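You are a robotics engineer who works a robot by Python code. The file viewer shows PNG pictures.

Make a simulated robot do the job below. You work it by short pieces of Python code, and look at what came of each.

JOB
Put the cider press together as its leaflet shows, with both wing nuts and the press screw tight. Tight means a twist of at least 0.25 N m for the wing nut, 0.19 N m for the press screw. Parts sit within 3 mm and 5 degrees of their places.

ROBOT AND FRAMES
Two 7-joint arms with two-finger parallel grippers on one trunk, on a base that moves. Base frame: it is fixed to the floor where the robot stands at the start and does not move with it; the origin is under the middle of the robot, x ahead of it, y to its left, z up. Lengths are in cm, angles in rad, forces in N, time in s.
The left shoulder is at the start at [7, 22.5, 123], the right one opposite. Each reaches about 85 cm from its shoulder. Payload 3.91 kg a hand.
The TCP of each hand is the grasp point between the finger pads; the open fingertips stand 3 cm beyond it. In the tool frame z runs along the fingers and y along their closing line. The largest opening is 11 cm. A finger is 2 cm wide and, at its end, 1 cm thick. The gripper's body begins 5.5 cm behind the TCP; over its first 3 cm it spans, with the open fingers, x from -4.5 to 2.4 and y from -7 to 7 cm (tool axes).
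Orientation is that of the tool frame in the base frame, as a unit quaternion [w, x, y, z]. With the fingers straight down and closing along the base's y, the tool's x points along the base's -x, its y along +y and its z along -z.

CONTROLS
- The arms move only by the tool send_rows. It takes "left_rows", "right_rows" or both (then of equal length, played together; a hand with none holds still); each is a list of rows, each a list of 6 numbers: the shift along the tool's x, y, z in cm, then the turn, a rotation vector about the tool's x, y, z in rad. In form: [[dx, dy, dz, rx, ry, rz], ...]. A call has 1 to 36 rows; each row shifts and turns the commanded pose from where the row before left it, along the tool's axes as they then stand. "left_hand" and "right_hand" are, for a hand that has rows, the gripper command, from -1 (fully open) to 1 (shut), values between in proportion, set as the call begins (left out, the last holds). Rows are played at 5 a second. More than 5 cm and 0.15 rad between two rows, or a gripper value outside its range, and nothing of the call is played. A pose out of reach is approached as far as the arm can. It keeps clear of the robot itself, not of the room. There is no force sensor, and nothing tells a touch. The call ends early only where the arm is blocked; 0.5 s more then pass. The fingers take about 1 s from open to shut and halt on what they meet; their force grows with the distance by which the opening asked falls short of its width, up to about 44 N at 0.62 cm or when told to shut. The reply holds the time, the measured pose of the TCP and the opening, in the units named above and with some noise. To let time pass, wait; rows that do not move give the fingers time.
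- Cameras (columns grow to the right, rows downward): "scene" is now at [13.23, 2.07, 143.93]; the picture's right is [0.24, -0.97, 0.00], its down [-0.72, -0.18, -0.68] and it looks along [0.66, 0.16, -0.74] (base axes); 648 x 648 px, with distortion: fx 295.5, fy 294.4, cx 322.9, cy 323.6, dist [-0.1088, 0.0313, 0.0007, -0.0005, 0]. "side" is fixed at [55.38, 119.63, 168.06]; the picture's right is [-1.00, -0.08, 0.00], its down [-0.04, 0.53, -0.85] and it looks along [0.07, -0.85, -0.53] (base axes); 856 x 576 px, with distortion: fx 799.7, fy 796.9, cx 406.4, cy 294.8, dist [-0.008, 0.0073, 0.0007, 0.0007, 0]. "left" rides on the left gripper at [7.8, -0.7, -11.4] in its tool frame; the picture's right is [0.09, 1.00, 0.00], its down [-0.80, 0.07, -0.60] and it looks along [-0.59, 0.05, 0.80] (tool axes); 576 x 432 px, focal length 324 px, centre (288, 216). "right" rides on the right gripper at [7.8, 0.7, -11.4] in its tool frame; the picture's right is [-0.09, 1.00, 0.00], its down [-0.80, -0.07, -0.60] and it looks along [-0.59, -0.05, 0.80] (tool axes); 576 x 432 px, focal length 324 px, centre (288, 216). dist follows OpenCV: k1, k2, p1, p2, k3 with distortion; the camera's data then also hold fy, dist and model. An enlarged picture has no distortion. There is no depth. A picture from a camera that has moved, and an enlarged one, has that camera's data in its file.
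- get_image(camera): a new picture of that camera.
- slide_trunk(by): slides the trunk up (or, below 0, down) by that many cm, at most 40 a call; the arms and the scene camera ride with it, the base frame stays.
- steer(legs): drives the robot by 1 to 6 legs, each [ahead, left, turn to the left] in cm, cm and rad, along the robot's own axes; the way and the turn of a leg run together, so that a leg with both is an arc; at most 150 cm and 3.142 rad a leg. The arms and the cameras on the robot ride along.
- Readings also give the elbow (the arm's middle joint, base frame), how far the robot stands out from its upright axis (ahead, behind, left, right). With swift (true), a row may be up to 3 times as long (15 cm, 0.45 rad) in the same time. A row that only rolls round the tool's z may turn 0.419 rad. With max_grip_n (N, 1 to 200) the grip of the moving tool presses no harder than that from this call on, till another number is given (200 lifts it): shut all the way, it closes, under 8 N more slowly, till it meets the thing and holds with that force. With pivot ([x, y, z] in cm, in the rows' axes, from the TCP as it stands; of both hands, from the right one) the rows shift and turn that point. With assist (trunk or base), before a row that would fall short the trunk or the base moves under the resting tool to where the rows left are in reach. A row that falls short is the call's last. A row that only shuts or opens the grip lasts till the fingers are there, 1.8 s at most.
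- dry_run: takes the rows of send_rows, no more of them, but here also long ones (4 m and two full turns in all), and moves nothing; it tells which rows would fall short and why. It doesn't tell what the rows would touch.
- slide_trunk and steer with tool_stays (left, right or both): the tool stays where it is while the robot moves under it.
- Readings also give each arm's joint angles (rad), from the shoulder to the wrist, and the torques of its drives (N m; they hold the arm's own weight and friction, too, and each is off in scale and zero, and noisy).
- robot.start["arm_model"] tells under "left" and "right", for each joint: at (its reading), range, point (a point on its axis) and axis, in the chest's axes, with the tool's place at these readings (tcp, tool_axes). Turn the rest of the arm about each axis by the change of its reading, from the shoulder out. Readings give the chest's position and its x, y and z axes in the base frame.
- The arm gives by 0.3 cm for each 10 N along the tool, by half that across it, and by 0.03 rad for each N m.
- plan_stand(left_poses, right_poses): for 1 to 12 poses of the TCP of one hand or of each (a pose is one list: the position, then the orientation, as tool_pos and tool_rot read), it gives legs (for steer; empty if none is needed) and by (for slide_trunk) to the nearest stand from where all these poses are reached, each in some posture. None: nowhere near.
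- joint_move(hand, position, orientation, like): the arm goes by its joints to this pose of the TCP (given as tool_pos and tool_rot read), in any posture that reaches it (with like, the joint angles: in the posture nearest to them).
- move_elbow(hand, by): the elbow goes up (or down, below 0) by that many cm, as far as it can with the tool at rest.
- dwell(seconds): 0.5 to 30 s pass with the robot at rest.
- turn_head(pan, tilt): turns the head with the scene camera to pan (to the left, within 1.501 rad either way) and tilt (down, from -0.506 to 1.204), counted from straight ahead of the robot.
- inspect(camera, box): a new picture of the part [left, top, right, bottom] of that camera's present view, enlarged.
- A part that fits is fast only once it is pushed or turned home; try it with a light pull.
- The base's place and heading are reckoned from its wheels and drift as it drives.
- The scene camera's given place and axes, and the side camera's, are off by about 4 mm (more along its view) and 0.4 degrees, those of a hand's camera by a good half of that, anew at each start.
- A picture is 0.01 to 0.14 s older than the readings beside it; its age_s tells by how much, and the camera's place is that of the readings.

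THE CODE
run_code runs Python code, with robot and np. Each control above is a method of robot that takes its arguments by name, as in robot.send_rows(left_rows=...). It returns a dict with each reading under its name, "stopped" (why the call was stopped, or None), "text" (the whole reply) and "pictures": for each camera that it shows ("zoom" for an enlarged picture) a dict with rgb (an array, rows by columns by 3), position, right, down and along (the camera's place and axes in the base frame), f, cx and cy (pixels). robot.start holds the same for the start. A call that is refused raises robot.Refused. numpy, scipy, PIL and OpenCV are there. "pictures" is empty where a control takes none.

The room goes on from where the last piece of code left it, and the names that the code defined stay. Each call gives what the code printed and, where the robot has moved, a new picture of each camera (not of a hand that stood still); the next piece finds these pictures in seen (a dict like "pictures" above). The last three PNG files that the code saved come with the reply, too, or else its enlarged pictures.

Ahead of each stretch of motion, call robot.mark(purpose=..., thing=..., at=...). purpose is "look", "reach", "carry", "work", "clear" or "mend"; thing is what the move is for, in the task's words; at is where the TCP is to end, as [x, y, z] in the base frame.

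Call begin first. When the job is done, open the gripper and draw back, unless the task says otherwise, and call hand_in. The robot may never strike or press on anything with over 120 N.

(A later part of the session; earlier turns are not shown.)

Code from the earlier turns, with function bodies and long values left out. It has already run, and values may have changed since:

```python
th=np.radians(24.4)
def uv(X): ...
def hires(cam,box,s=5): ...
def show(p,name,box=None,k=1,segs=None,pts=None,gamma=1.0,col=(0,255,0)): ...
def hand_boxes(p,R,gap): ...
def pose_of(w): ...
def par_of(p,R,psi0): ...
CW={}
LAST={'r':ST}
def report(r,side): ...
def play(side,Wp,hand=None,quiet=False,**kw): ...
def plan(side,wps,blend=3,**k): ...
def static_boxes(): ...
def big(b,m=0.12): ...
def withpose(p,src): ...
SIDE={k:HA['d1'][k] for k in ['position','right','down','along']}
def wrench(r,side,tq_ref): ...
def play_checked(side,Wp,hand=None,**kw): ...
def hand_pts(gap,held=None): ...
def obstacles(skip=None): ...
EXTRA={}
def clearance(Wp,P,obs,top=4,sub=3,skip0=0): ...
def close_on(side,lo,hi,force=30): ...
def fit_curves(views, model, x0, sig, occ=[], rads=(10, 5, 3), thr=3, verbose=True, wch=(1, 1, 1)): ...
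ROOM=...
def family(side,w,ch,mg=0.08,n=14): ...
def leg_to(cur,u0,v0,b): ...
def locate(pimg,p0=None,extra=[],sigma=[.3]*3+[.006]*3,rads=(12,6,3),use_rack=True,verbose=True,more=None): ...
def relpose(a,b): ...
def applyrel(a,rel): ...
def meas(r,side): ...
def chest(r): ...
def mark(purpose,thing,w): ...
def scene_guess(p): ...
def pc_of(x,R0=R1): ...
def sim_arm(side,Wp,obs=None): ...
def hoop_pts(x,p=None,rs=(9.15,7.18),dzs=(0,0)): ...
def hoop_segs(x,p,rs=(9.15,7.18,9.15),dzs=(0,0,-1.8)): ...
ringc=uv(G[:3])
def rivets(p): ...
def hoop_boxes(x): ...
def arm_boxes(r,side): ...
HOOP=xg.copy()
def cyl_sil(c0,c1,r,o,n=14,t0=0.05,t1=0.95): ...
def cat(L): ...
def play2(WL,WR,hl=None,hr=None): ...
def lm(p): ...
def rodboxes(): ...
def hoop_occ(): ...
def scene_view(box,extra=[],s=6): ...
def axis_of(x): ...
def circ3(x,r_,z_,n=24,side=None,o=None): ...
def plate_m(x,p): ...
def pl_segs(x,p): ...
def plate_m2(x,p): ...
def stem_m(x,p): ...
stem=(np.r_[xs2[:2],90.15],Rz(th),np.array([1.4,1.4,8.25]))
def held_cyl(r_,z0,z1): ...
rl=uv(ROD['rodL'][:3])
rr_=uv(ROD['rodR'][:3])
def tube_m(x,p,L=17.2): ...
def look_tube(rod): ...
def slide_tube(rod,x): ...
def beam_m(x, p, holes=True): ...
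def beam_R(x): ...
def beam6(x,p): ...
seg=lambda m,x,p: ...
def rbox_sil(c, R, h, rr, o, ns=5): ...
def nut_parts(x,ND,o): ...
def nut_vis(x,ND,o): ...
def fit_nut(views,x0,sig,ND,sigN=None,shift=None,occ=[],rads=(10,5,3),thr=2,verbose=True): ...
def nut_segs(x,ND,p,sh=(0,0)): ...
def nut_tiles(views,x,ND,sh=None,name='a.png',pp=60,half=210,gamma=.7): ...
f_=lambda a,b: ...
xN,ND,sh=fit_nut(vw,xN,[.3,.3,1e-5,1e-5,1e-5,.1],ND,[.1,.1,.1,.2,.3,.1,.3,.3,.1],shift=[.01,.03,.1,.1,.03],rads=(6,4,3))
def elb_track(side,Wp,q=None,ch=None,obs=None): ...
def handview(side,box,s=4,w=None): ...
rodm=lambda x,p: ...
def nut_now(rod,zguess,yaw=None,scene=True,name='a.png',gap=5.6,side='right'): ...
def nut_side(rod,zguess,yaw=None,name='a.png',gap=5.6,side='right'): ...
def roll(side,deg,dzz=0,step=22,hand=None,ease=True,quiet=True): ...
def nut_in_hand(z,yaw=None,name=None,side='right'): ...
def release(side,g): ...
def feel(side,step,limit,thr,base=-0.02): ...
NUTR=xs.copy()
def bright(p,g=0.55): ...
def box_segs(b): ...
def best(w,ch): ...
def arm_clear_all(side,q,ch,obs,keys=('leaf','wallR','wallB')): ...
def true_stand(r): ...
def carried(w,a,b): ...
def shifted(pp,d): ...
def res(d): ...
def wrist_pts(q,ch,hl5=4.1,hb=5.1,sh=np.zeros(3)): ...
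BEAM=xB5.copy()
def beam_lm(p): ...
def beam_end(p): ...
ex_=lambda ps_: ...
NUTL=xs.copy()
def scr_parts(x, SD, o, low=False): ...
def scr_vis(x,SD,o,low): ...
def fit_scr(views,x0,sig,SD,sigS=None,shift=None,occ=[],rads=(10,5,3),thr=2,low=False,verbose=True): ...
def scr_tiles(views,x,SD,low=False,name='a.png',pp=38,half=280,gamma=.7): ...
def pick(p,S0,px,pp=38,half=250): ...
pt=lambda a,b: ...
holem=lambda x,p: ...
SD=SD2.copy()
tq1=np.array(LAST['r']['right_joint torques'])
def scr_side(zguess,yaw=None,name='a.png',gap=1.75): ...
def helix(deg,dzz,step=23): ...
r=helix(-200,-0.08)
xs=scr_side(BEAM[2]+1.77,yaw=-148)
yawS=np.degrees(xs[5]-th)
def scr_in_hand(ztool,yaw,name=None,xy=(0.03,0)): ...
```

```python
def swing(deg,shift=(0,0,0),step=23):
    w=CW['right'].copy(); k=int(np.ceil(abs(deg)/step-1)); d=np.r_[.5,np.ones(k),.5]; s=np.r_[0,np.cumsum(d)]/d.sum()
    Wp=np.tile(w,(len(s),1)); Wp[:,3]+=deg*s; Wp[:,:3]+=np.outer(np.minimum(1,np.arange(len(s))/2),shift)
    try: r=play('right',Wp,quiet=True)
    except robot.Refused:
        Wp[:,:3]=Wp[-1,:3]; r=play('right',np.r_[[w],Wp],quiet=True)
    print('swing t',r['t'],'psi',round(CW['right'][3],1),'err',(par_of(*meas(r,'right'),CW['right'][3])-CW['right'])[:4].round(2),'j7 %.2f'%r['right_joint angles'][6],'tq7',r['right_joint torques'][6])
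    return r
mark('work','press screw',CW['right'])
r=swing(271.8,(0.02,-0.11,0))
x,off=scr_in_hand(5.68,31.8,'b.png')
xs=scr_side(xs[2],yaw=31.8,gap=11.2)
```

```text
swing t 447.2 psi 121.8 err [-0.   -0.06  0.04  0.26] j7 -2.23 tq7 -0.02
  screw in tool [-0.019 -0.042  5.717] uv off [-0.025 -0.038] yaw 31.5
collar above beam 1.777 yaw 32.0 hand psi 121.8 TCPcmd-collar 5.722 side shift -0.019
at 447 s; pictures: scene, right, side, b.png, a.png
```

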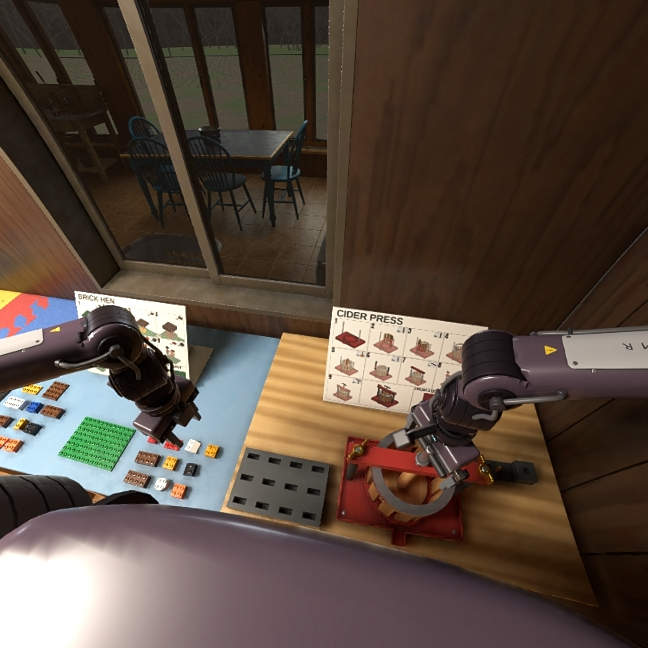

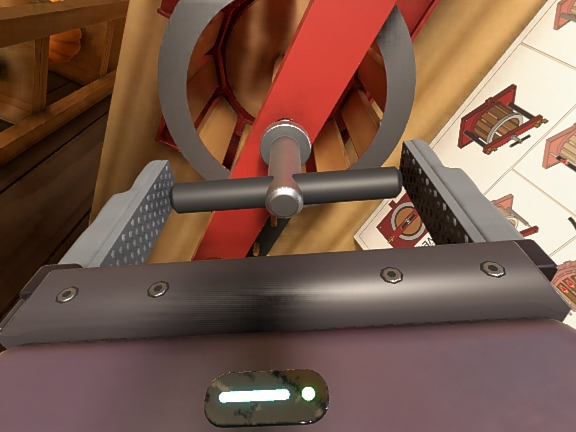

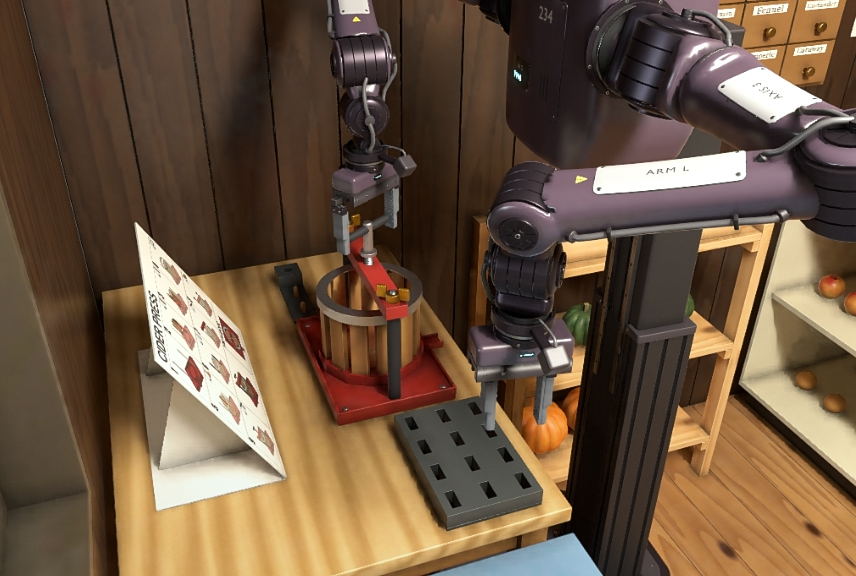

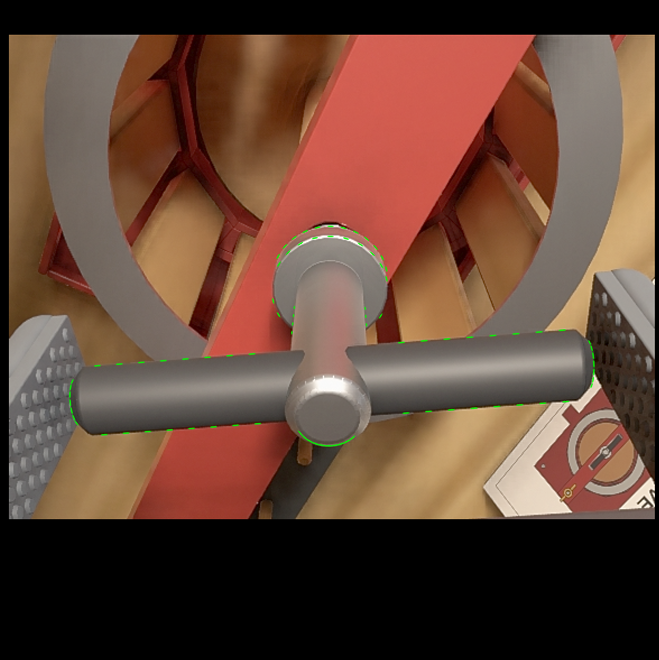

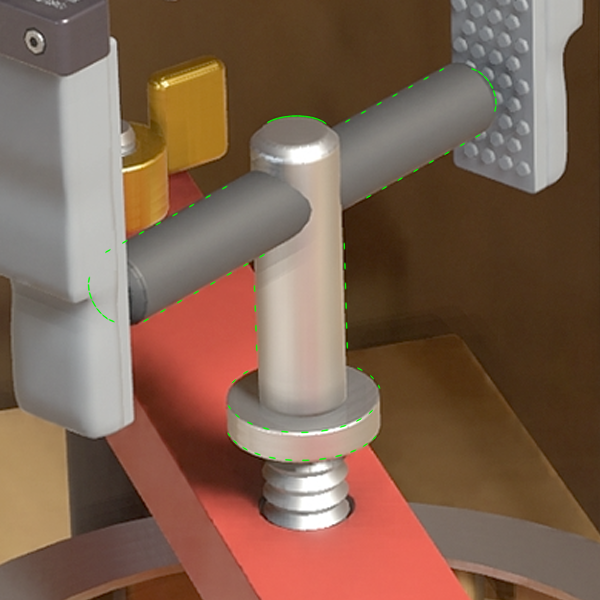

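```python
hS=1.777; ends=True; lead=0.0
for k in range(5):
    mark('work','press screw',CW['right']-[0,0,.3,0,0,0])
    if k:
        release('right',11); swing(270+lead); ends=not ends
    if ends: close_on('right',9.4,10.3,200)
    else: close_on('right',1.2,1.9,200)
    r=helix(-150-CW['right'][3],-0.3)
    y0=CW['right'][3]+(90 if ends else 0)
    xs=scr_side(BEAM[2]+hS-.3,yaw=y0,gap=r['right_finger_gap']+.2); h=xs[2]-BEAM[2]; lead=float(np.clip(np.degrees(xs[5]-th)-y0,-4,4))
    assert abs(hS-h-0.3)<0.07,(hS,h)
    hS=h
    if abs(r['right_joint torques'][6])>0.14: break
```

```text
grip: gap 9.94 after 1.1 s
helix t 451.4 psi -150.0 err [-0.12 -0.11  0.13 -0.07] j7 2.445 tq7 -0.07 gap 9.94 F [-0.67 -1.98 -1.76  0.8  -0.51  0.05]
collar above beam 1.465 yaw -60.2 hand psi -150.0 TCPcmd-collar 5.734 side shift 0.002
swing t 455.4 psi 119.8 err [ 0.01 -0.13 -0.06  0.23] j7 -2.21 tq7 -0.03
grip: gap 1.52 after 1.4 s
helix t 459.8 psi -150.0 err [-0.16 -0.03  0.06 -0.12] j7 2.435 tq7 0.02 gap 1.52 F [ 3.27 -2.22  0.96  0.64 -0.09 -0.04]
collar above beam 1.181 yaw -149.4 hand psi -150.0 TCPcmd-collar 5.718 side shift -0.004
swing t 464.4 psi 120.6 err [-0.09 -0.08 -0.   -0.11] j7 -2.22 tq7 -0.01
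grip: gap 9.95 after 1.3 s
helix t 468.8 psi -150.0 err [-0.09 -0.03  0.01 -0.33] j7 2.447 tq7 -0.11 gap 9.95 F [ 0.8  -4.26  1.84  1.13 -0.23  0.09]
collar above beam 0.867 yaw -60.7 hand psi -150.0 TCPcmd-collar 5.733 side shift -0.000
swing t 472.7 psi 119.3 err [-0.13 -0.07  0.04 -0.09] j7 -2.20 tq7 -0.01
grip: gap 1.52 after 1.7 s
helix t 477.4 psi -150.0 err [-0.07 -0.14  0.06 -0.23] j7 2.426 tq7 -0.02 gap 1.52 F [-4.96 -0.86  3.34  0.68 -0.71 -0.  ]
collar above beam 0.578 yaw -149.5 hand psi -150.0 TCPcmd-collar 5.722 side shift -0.002
swing t 482.0 psi 120.5 err [-0.17 -0.02  0.1  -0.01] j7 -2.22 tq7 -0.03
grip: gap 9.93 after 1.1 s
helix t 486.1 psi -150.0 err [-0.05 -0.06  0.11  0.03] j7 2.428 tq7 -0.01 gap 9.93 F [-0.89 -0.55 -1.05  0.55 -0.36 -0.01]
collar above beam 0.266 yaw -60.3 hand psi -150.0 TCPcmd-collar 5.733 side shift 0.002
at 486 s; pictures: scene, right, side, a.png
```

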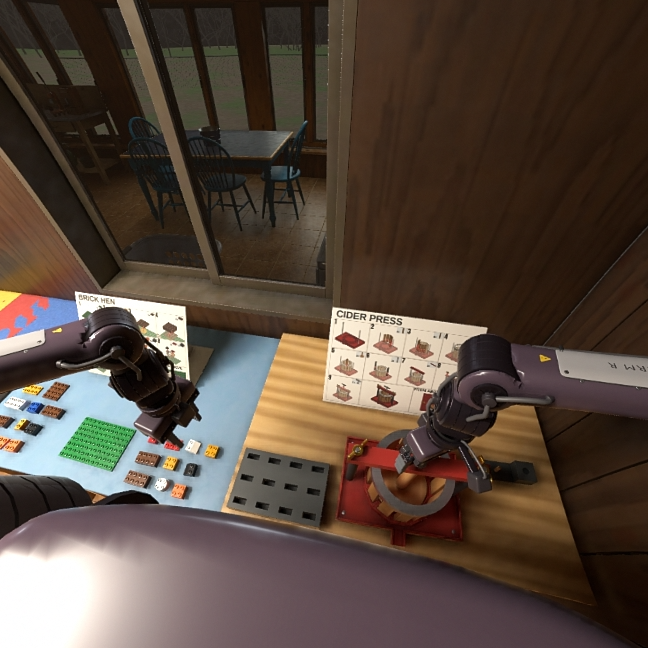

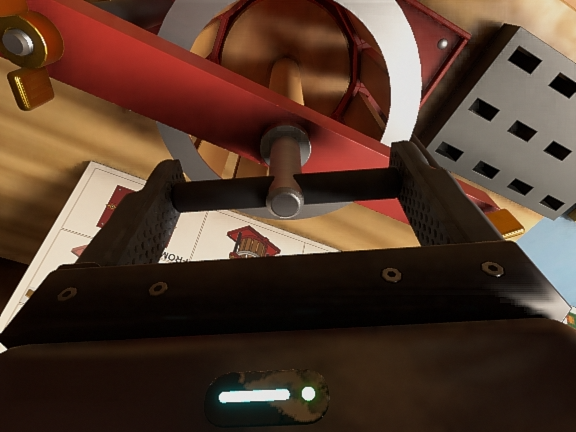

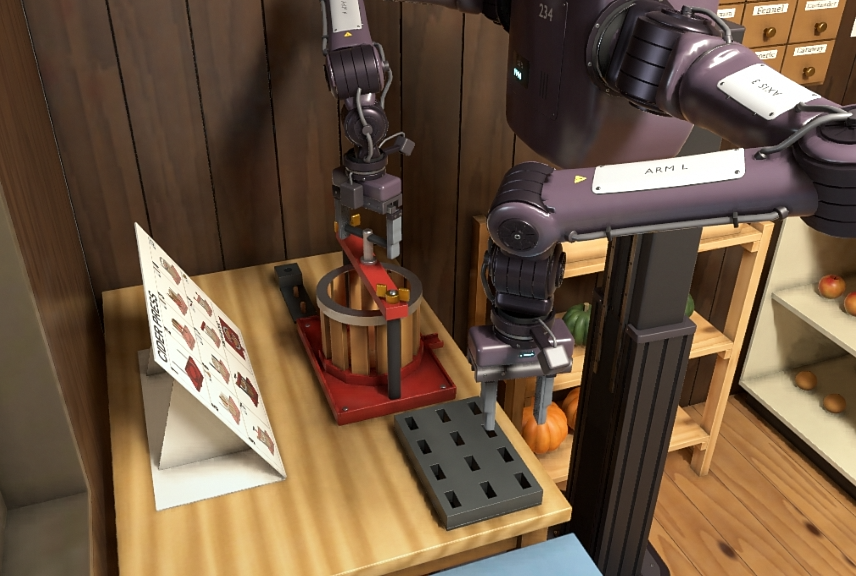

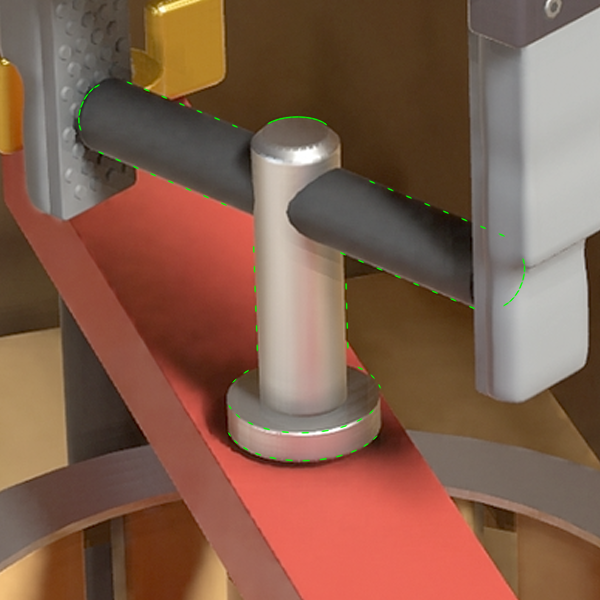

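```python
mark('work','press screw',CW['right']-[0,0,.25,0,0,0])
release('right',11); swing(270+lead); close_on('right',1.2,1.9,200)
r=helix(-70,-0.08); b7=-0.01
if abs(r['right_joint torques'][6]-b7)<0.1: r=helix(-62,-0.07)
xs=scr_side(BEAM[2]+.13,name=None)
def feel_s(step,limit,thr):
    while CW['right'][3]+step>=limit:
        w=CW['right'].copy(); e=w+[0,0,step*0.4/360,step,0,0]
        r=play('right',np.linspace(w,e,3),quiet=True); m=par_of(*meas(r,'right'),e[3])
        print('psi',round(e[3],1),'err psi',round(m[3]-e[3],2),'tq7',r['right_joint torques'][6],'gap',r['right_finger_gap'],'Fz',wrench(r,'right',tq1)[2].round(1))
        if r['right_joint torques'][6]-b7>thr: return True
    return False
if abs(r['right_joint torques'][6]-b7)<0.1: print(feel_s(-15,-160,0.11))
xs=scr_side(BEAM[2]+.05)
```

```text
swing t 490.2 psi 119.7 err [-0.18 -0.11 -0.05  0.26] j7 -2.21 tq7 -0.06
grip: gap 1.53 after 1.3 s
helix t 493.0 psi 49.7 err [ 0.02 -0.09  0.1  -0.3 ] j7 -1.025 tq7 -0.02 gap 1.52 F [-2.37 -2.95 -2.21  0.52 -0.09  0.  ]
helix t 494.3 psi -12.3 err [-0.03 -0.03  0.2  -0.26] j7 0.038 tq7 0.02 gap 1.52 F [-4.52 -3.82 -1.13  0.62 -0.48 -0.04]
collar above beam 0.136 yaw -12.9 hand psi -12.3 TCPcmd-collar 5.713 side shift -0.006
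psi -27.3 err psi 0.39 tq7 0.19 gap 1.53 Fz -1.3
True
collar above beam 0.122 yaw -26.9 hand psi -27.3 TCPcmd-collar 5.711 side shift -0.002
at 495 s; pictures: scene, right, side, a.png
```

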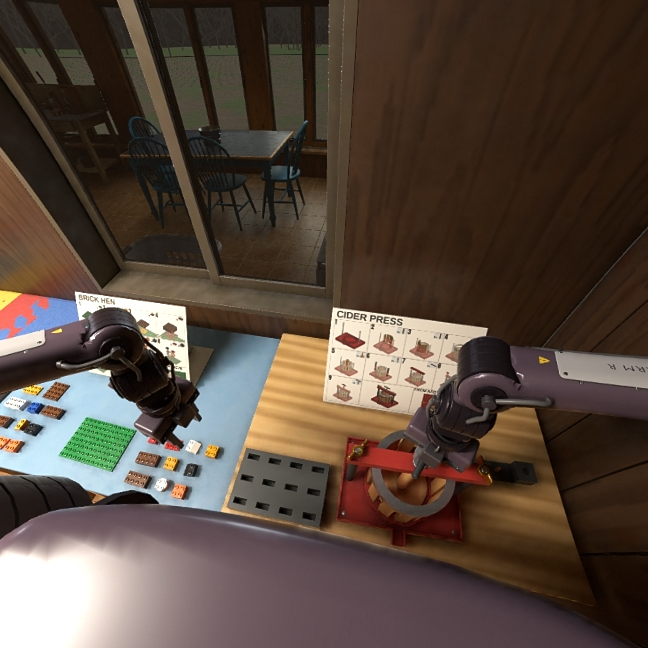

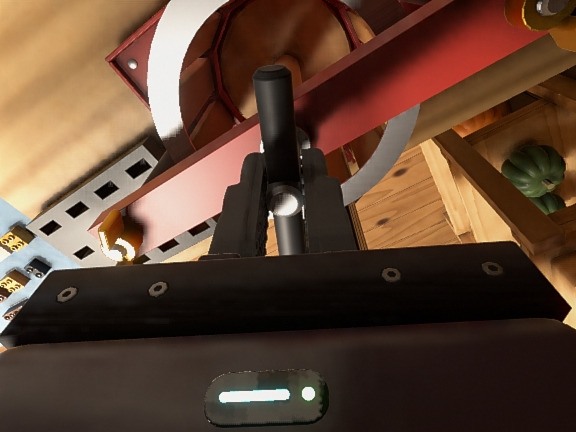

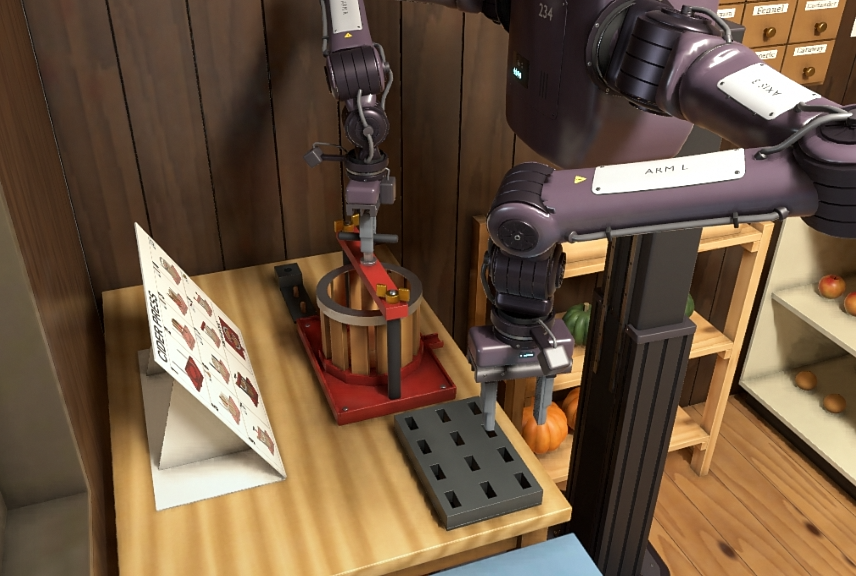

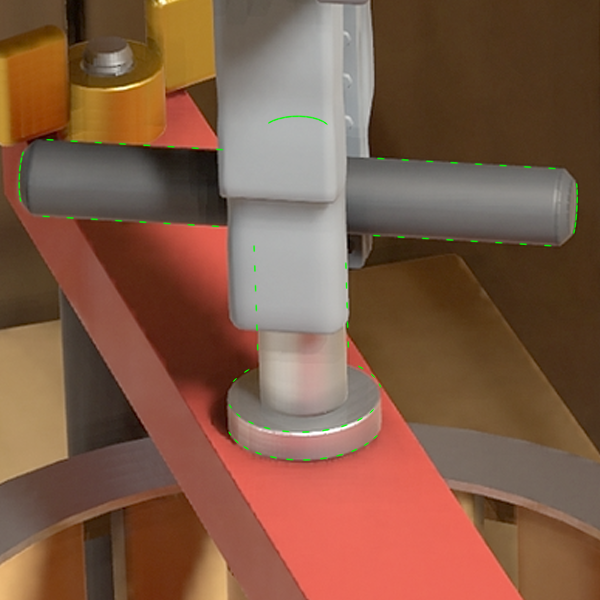

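```python
mark('work','press screw',CW['right'])
print(feel_s(-7,-56,0.30))
xs=scr_side(BEAM[2]+.11)
x,off=scr_in_hand(5.7,np.degrees(xs[5]-th))
```

```text
psi -34.3 err psi 0.5 tq7 0.27 gap 1.53 Fz -1.3
psi -41.3 err psi 0.35 tq7 0.33 gap 1.52 Fz -0.5
True
collar above beam 0.110 yaw -36.2 hand psi -41.3 TCPcmd-collar 5.708 side shift -0.008
  screw in tool [ 0.074 -0.024  5.75 ] uv off [ 0.071 -0.031] yaw -36.9
at 496 s; pictures: scene, right, side, a.png
```

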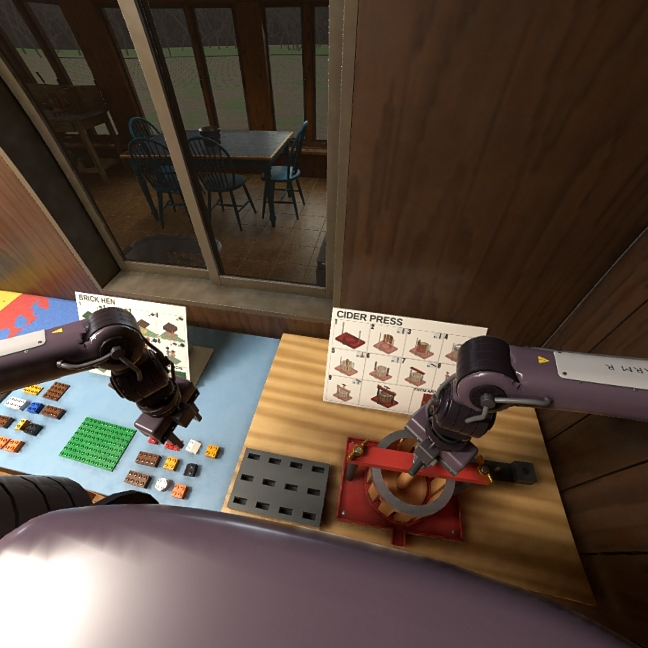

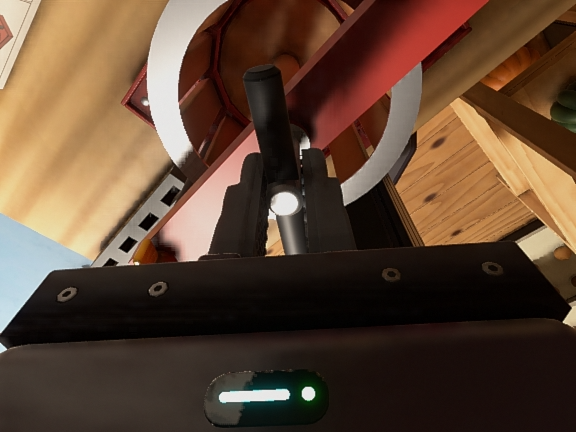

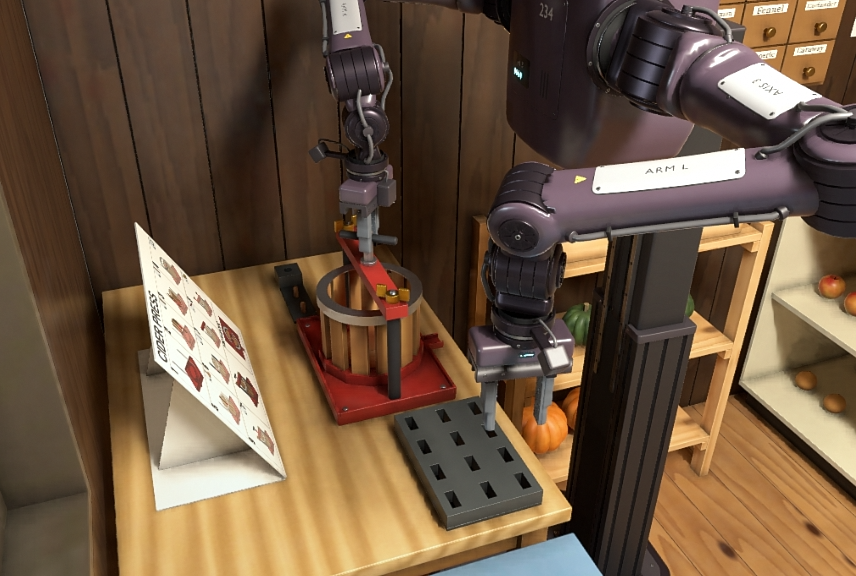

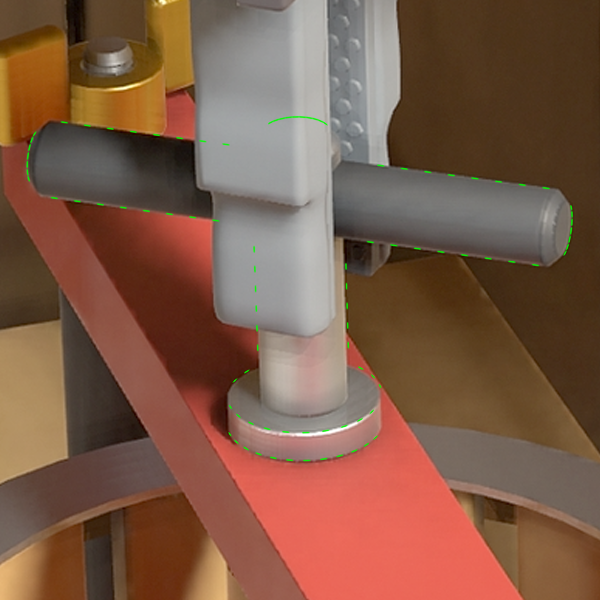

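```python
SCR1=xs.copy(); c0=CW['right'].copy(); wE=np.r_[76,-49,111,c0[3],0,0]
mark('clear','press screw',wE)
r=release('right',7)
EXTRA['screw']=(xs[:3]+[0,0,4.75],beam_R(xs),np.array([5.05,.85,1.25]))
Wp=plan('right',[np.r_[c0[:2],113,c0[3],0,0],wE],blend=[(1.8,5)],v=15)
cl=clearance(Wp,hand_pts(7),{**obstacles(),**ROOM},top=3); E=elb_track('right',Wp); print(E[:,7].min(),E[:,-1].max())
assert cl>1.5
r=play_checked('right',Wp)
ps=withpose(hires('side',[285,195,465,430],5),SIDE); pc=scene_view([330,400,505,550],extra=[big(EXTRA['beam']),big(EXTRA['screw'])])
show(ps,'a.png',gamma=.8); show(pc,'b.png',gamma=.8)
```

```text
clear 13 rows [('screw', (2.19, 5.7)), ('beam', (2.73, 0.0)), ('nutR', (5.16, 7.7))]
4.319448876663273 2.2285627351503887e-05
right t 501.3 stop None meas [ 76.003 -49.047 111.19  -41.22    0.175  -0.374] err [ 0.003 -0.047  0.19   0.124  0.175 -0.374] gap 6.97 q [ 1.92  1.1  -2.16  1.81 -1.26  0.09 -0.22] elb [ 51. -62. 146.] chest z 142.05
locate n 410 med 0.22 d [-0.13   0.161  0.014] [-0.001 -0.007 -0.002] sd [0.036 0.036 0.022]
at 501 s; pictures: scene, right, side, a.png, b.png
```

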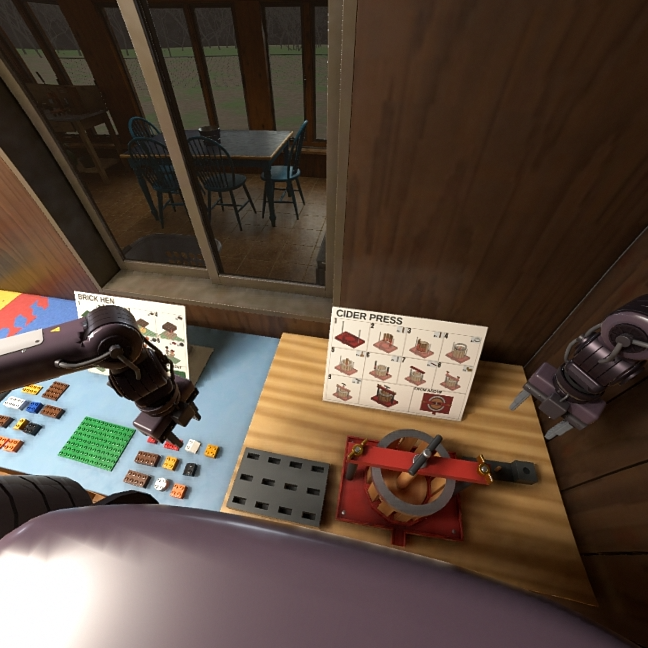

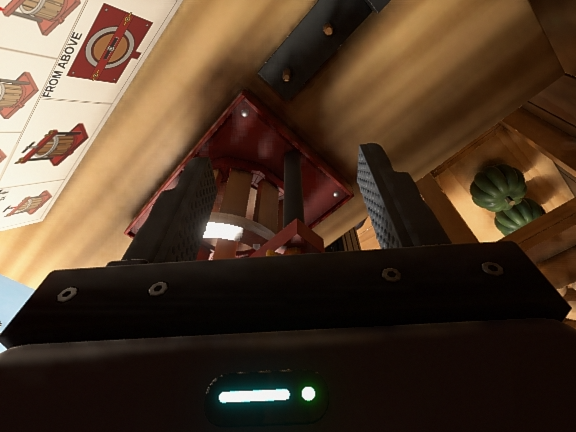

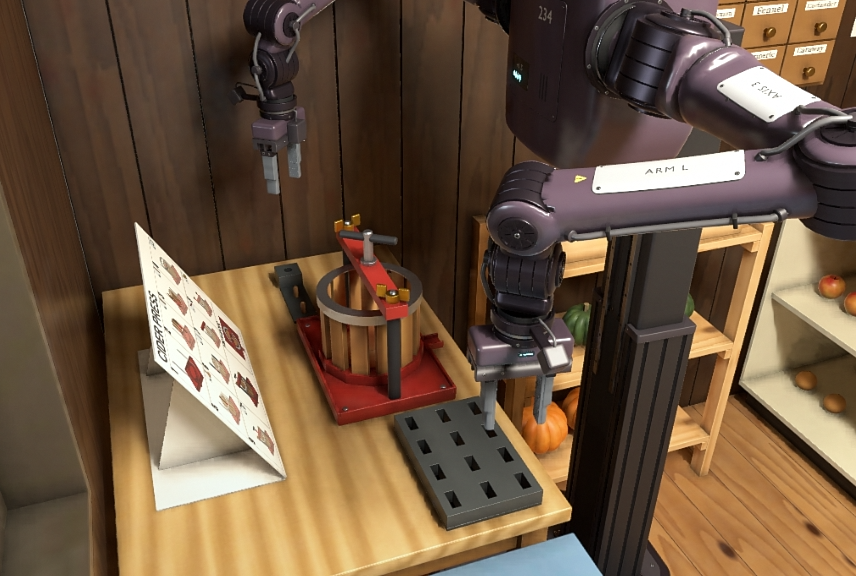

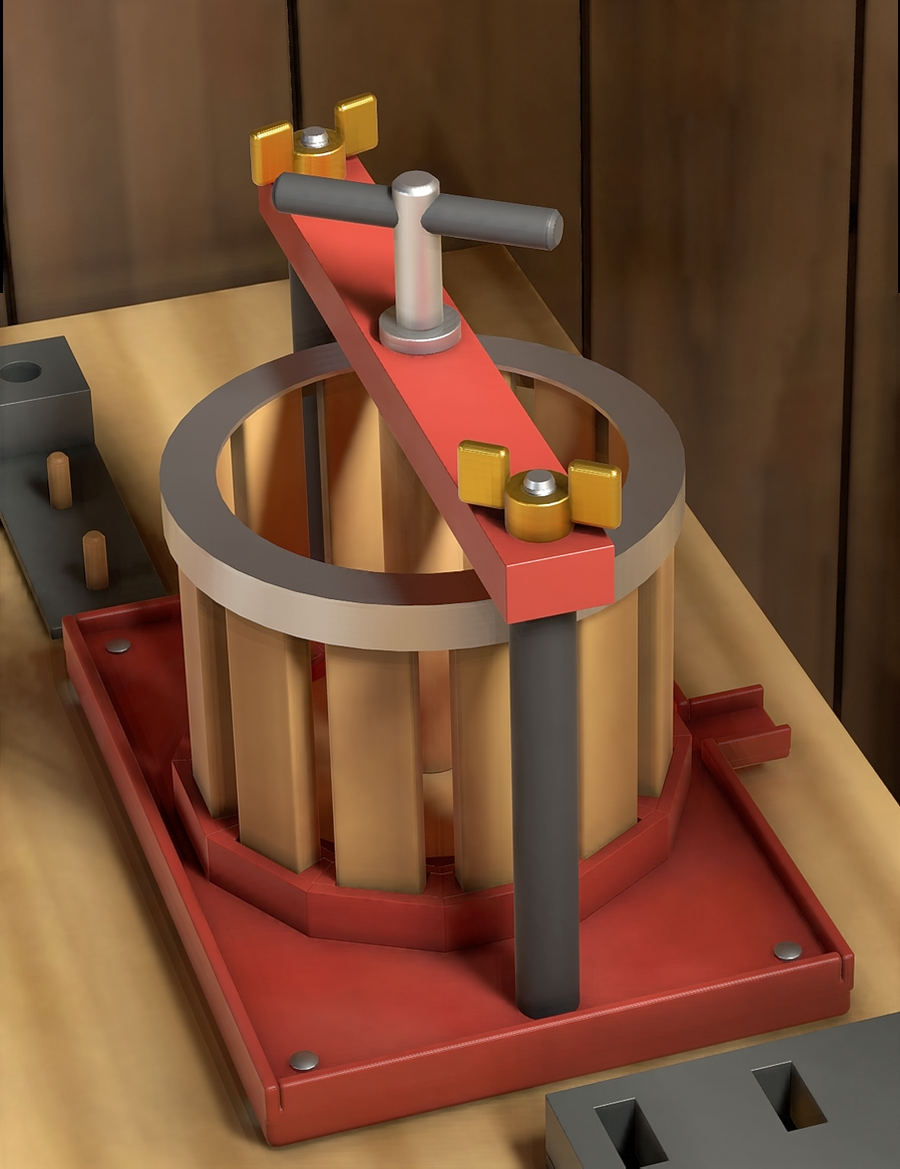

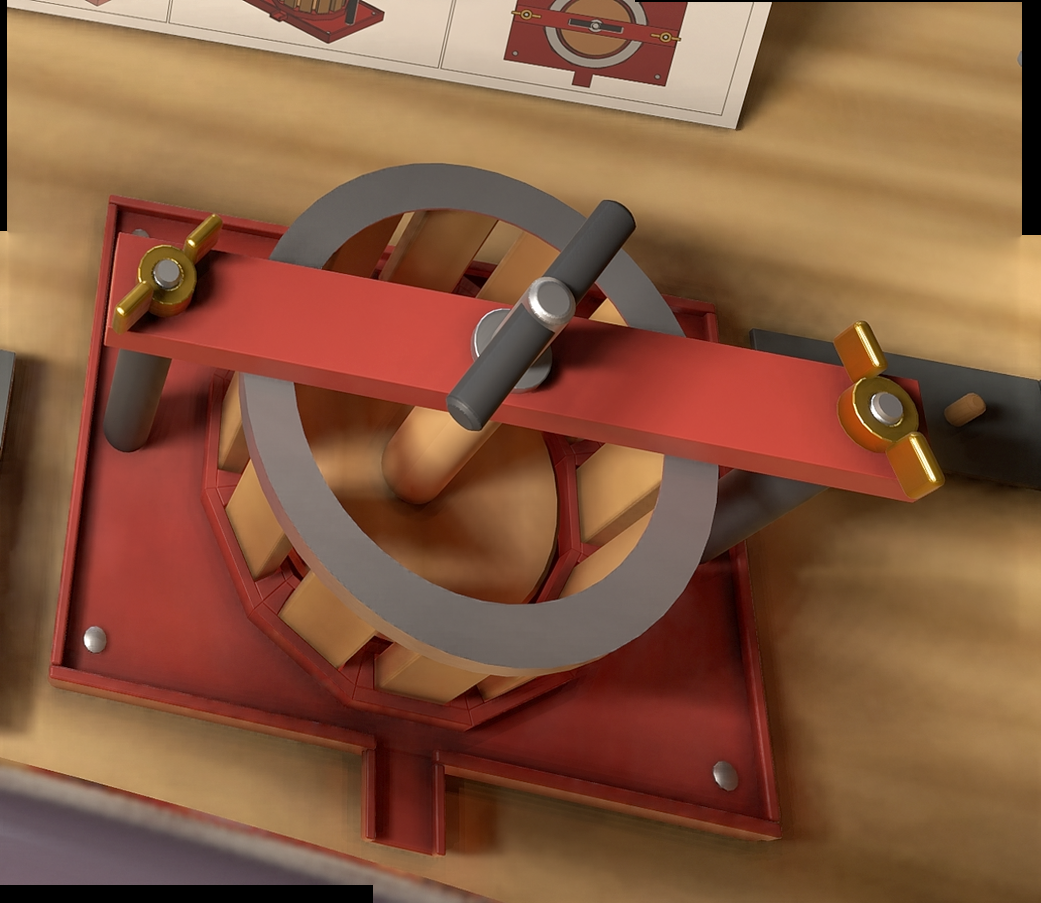

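```python
V2=[ps,pc]
occ=[big(EXTRA['nutR']),big(EXTRA['nutL']),big(EXTRA['screw']),(SCR1[:3]+[0,0,2.5],np.eye(3),np.array([1.6,1.6,3.]))]
xb=fit_curves(V2,beam6,BEAM,[.3,.3,.3,.02,.02,.02],occ=occ,rads=(4,3)); print('beam',uv(xb[:3])[:2]-ringc[:2],xb[2],np.degrees(xb[3:5]),np.degrees(xb[5]-th))
for nm,x0,rod in [('nutR',NUTR,rr_),('nutL',NUTL,rl)]:
    x,_,_=fit_nut(V2,x0,[.2,.2,.2,.02,.02,.1],ND,rads=(5,3),occ=[big(EXTRA['screw'])],verbose=False); print(nm,uv(x[:3])[:2]-rod[:2],round(x[2]-xb[2],3),np.degrees(x[3:5]),'turn since tightening',round(np.degrees(x[5]-x0[5]),1))
x,_,_=fit_scr(V2,SCR1,[.2,.2,.2,.02,.02,.1],SD,rads=(5,3),verbose=False); print('screw',uv(x[:3]-xb[:3]),np.degrees(x[3:5]),'turn since',round(np.degrees(x[5]-SCR1[5]),1),'tip z',x[2]-SD[8])
hm=lambda x,p:hoop_pts(np.r_[x,HOOP[len(x):]])
xh_=fit_curves(V2,hm,HOOP[:3],[.2,.2,.2],occ=occ+[big(EXTRA['beam'])],rads=(4,3)); print('hoop',uv(xh_)[:2]-ringc[:2],xh_[2])
print(stem)
stm=lambda x,p:cyl_sil(np.r_[x[:2],85.5],np.r_[x[:2],95],x[2],p['position'],20)
xs_=fit_curves(V2,stm,[*stem[0][:2],stem[2][0]],[.3,.3,.1],occ=[big(EXTRA['beam'])]+hoop_occ()+static_boxes(),rads=(5,3)); print('stem',uv(np.r_[xs_[:2],0])[:2]-ringc[:2],xs_[2])
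show(pc,'a.png',[330,330,640,640],k=3,segs=seg(stm,xs_,pc),gamma=.7)
pa=withpose(robot.get_image(camera='side')['pictures']['side'],SIDE); show(pa,'b.png',[80,190,580,560],k=2,segs=box_segs(ROOM['leaf']))
```

```text
curves n [65, 61] med 0.13 sd [0.011 0.024 0.01  0.002 0.004 0.   ]
beam [-0.059 -0.089] 101.11995052989904 [ 0.183 -0.248] -0.06329898484308918
nutR [-0.002 -0.035] -0.014 [-0.283  0.024] turn since tightening 0.3
nutL [ 0.009 -0.019] -0.034 [ 0.144 -0.276] turn since tightening 0.6
screw [0.019 0.041 0.111] [ 0.325 -0.024] turn since -0.2 tip z 98.73089350457937
curves n [155, 154] med 0.22 sd [0.004 0.005 0.005]
hoop [ 0.015 -0.03 ] 96.14120093622036
(array([72.187,  2.518, 90.15 ]), array([[ 0.911, -0.413,  0.   ],
       [ 0.413,  0.911,  0.   ],
       [ 0.   ,  0.   ,  1.   ]]), array([1.4 , 1.4 , 8.25]))
curves n [8, 29] med 0.04 sd [0.015 0.009 0.007]
stem [ 0.094 -0.073] 1.402790000720224
at 501 s; pictures: a.png, b.png
```

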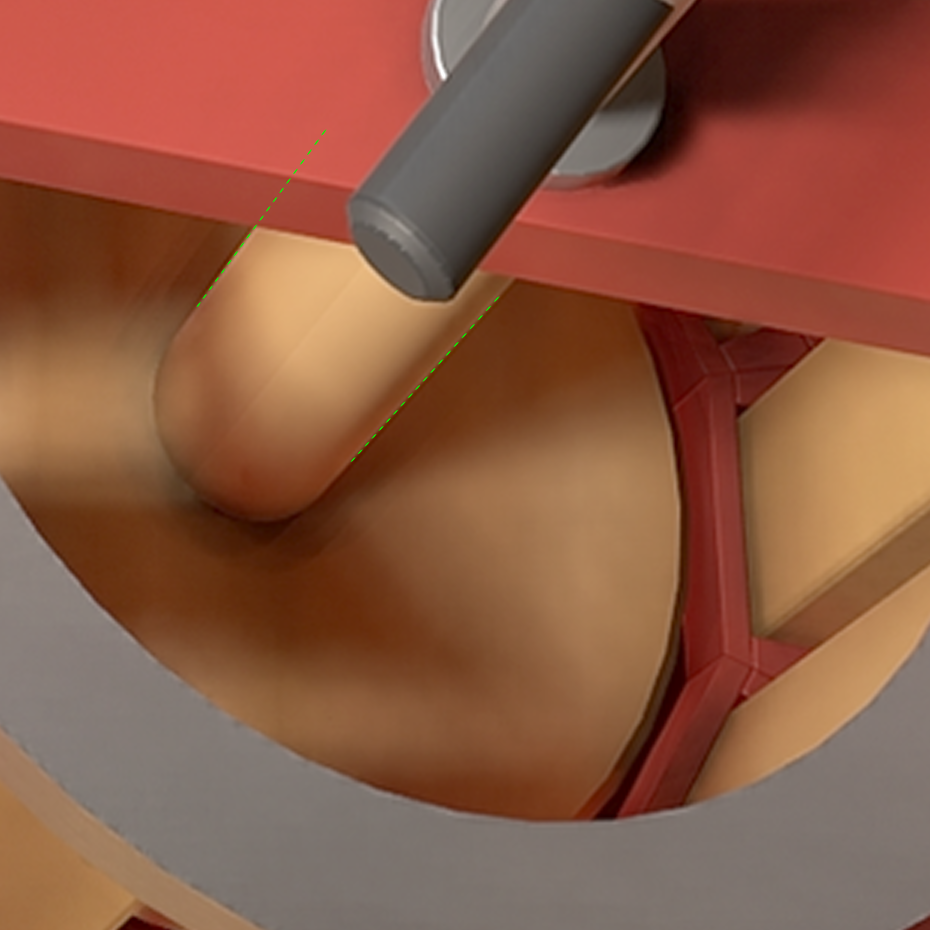

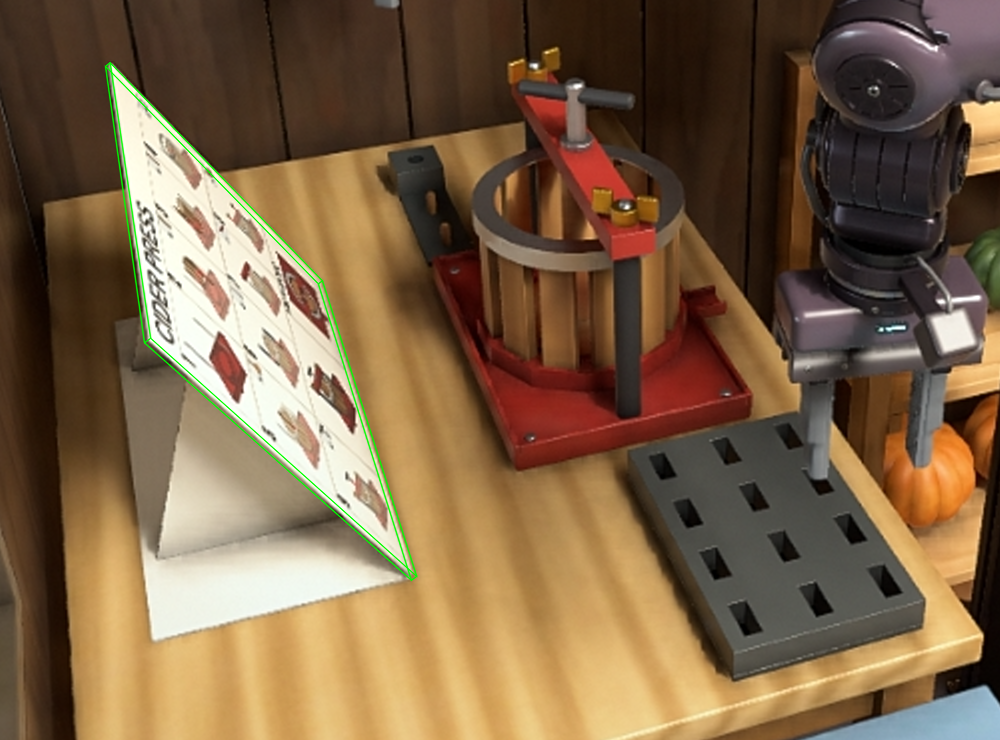

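Request:
hand_in()

```text
Handed in.
```

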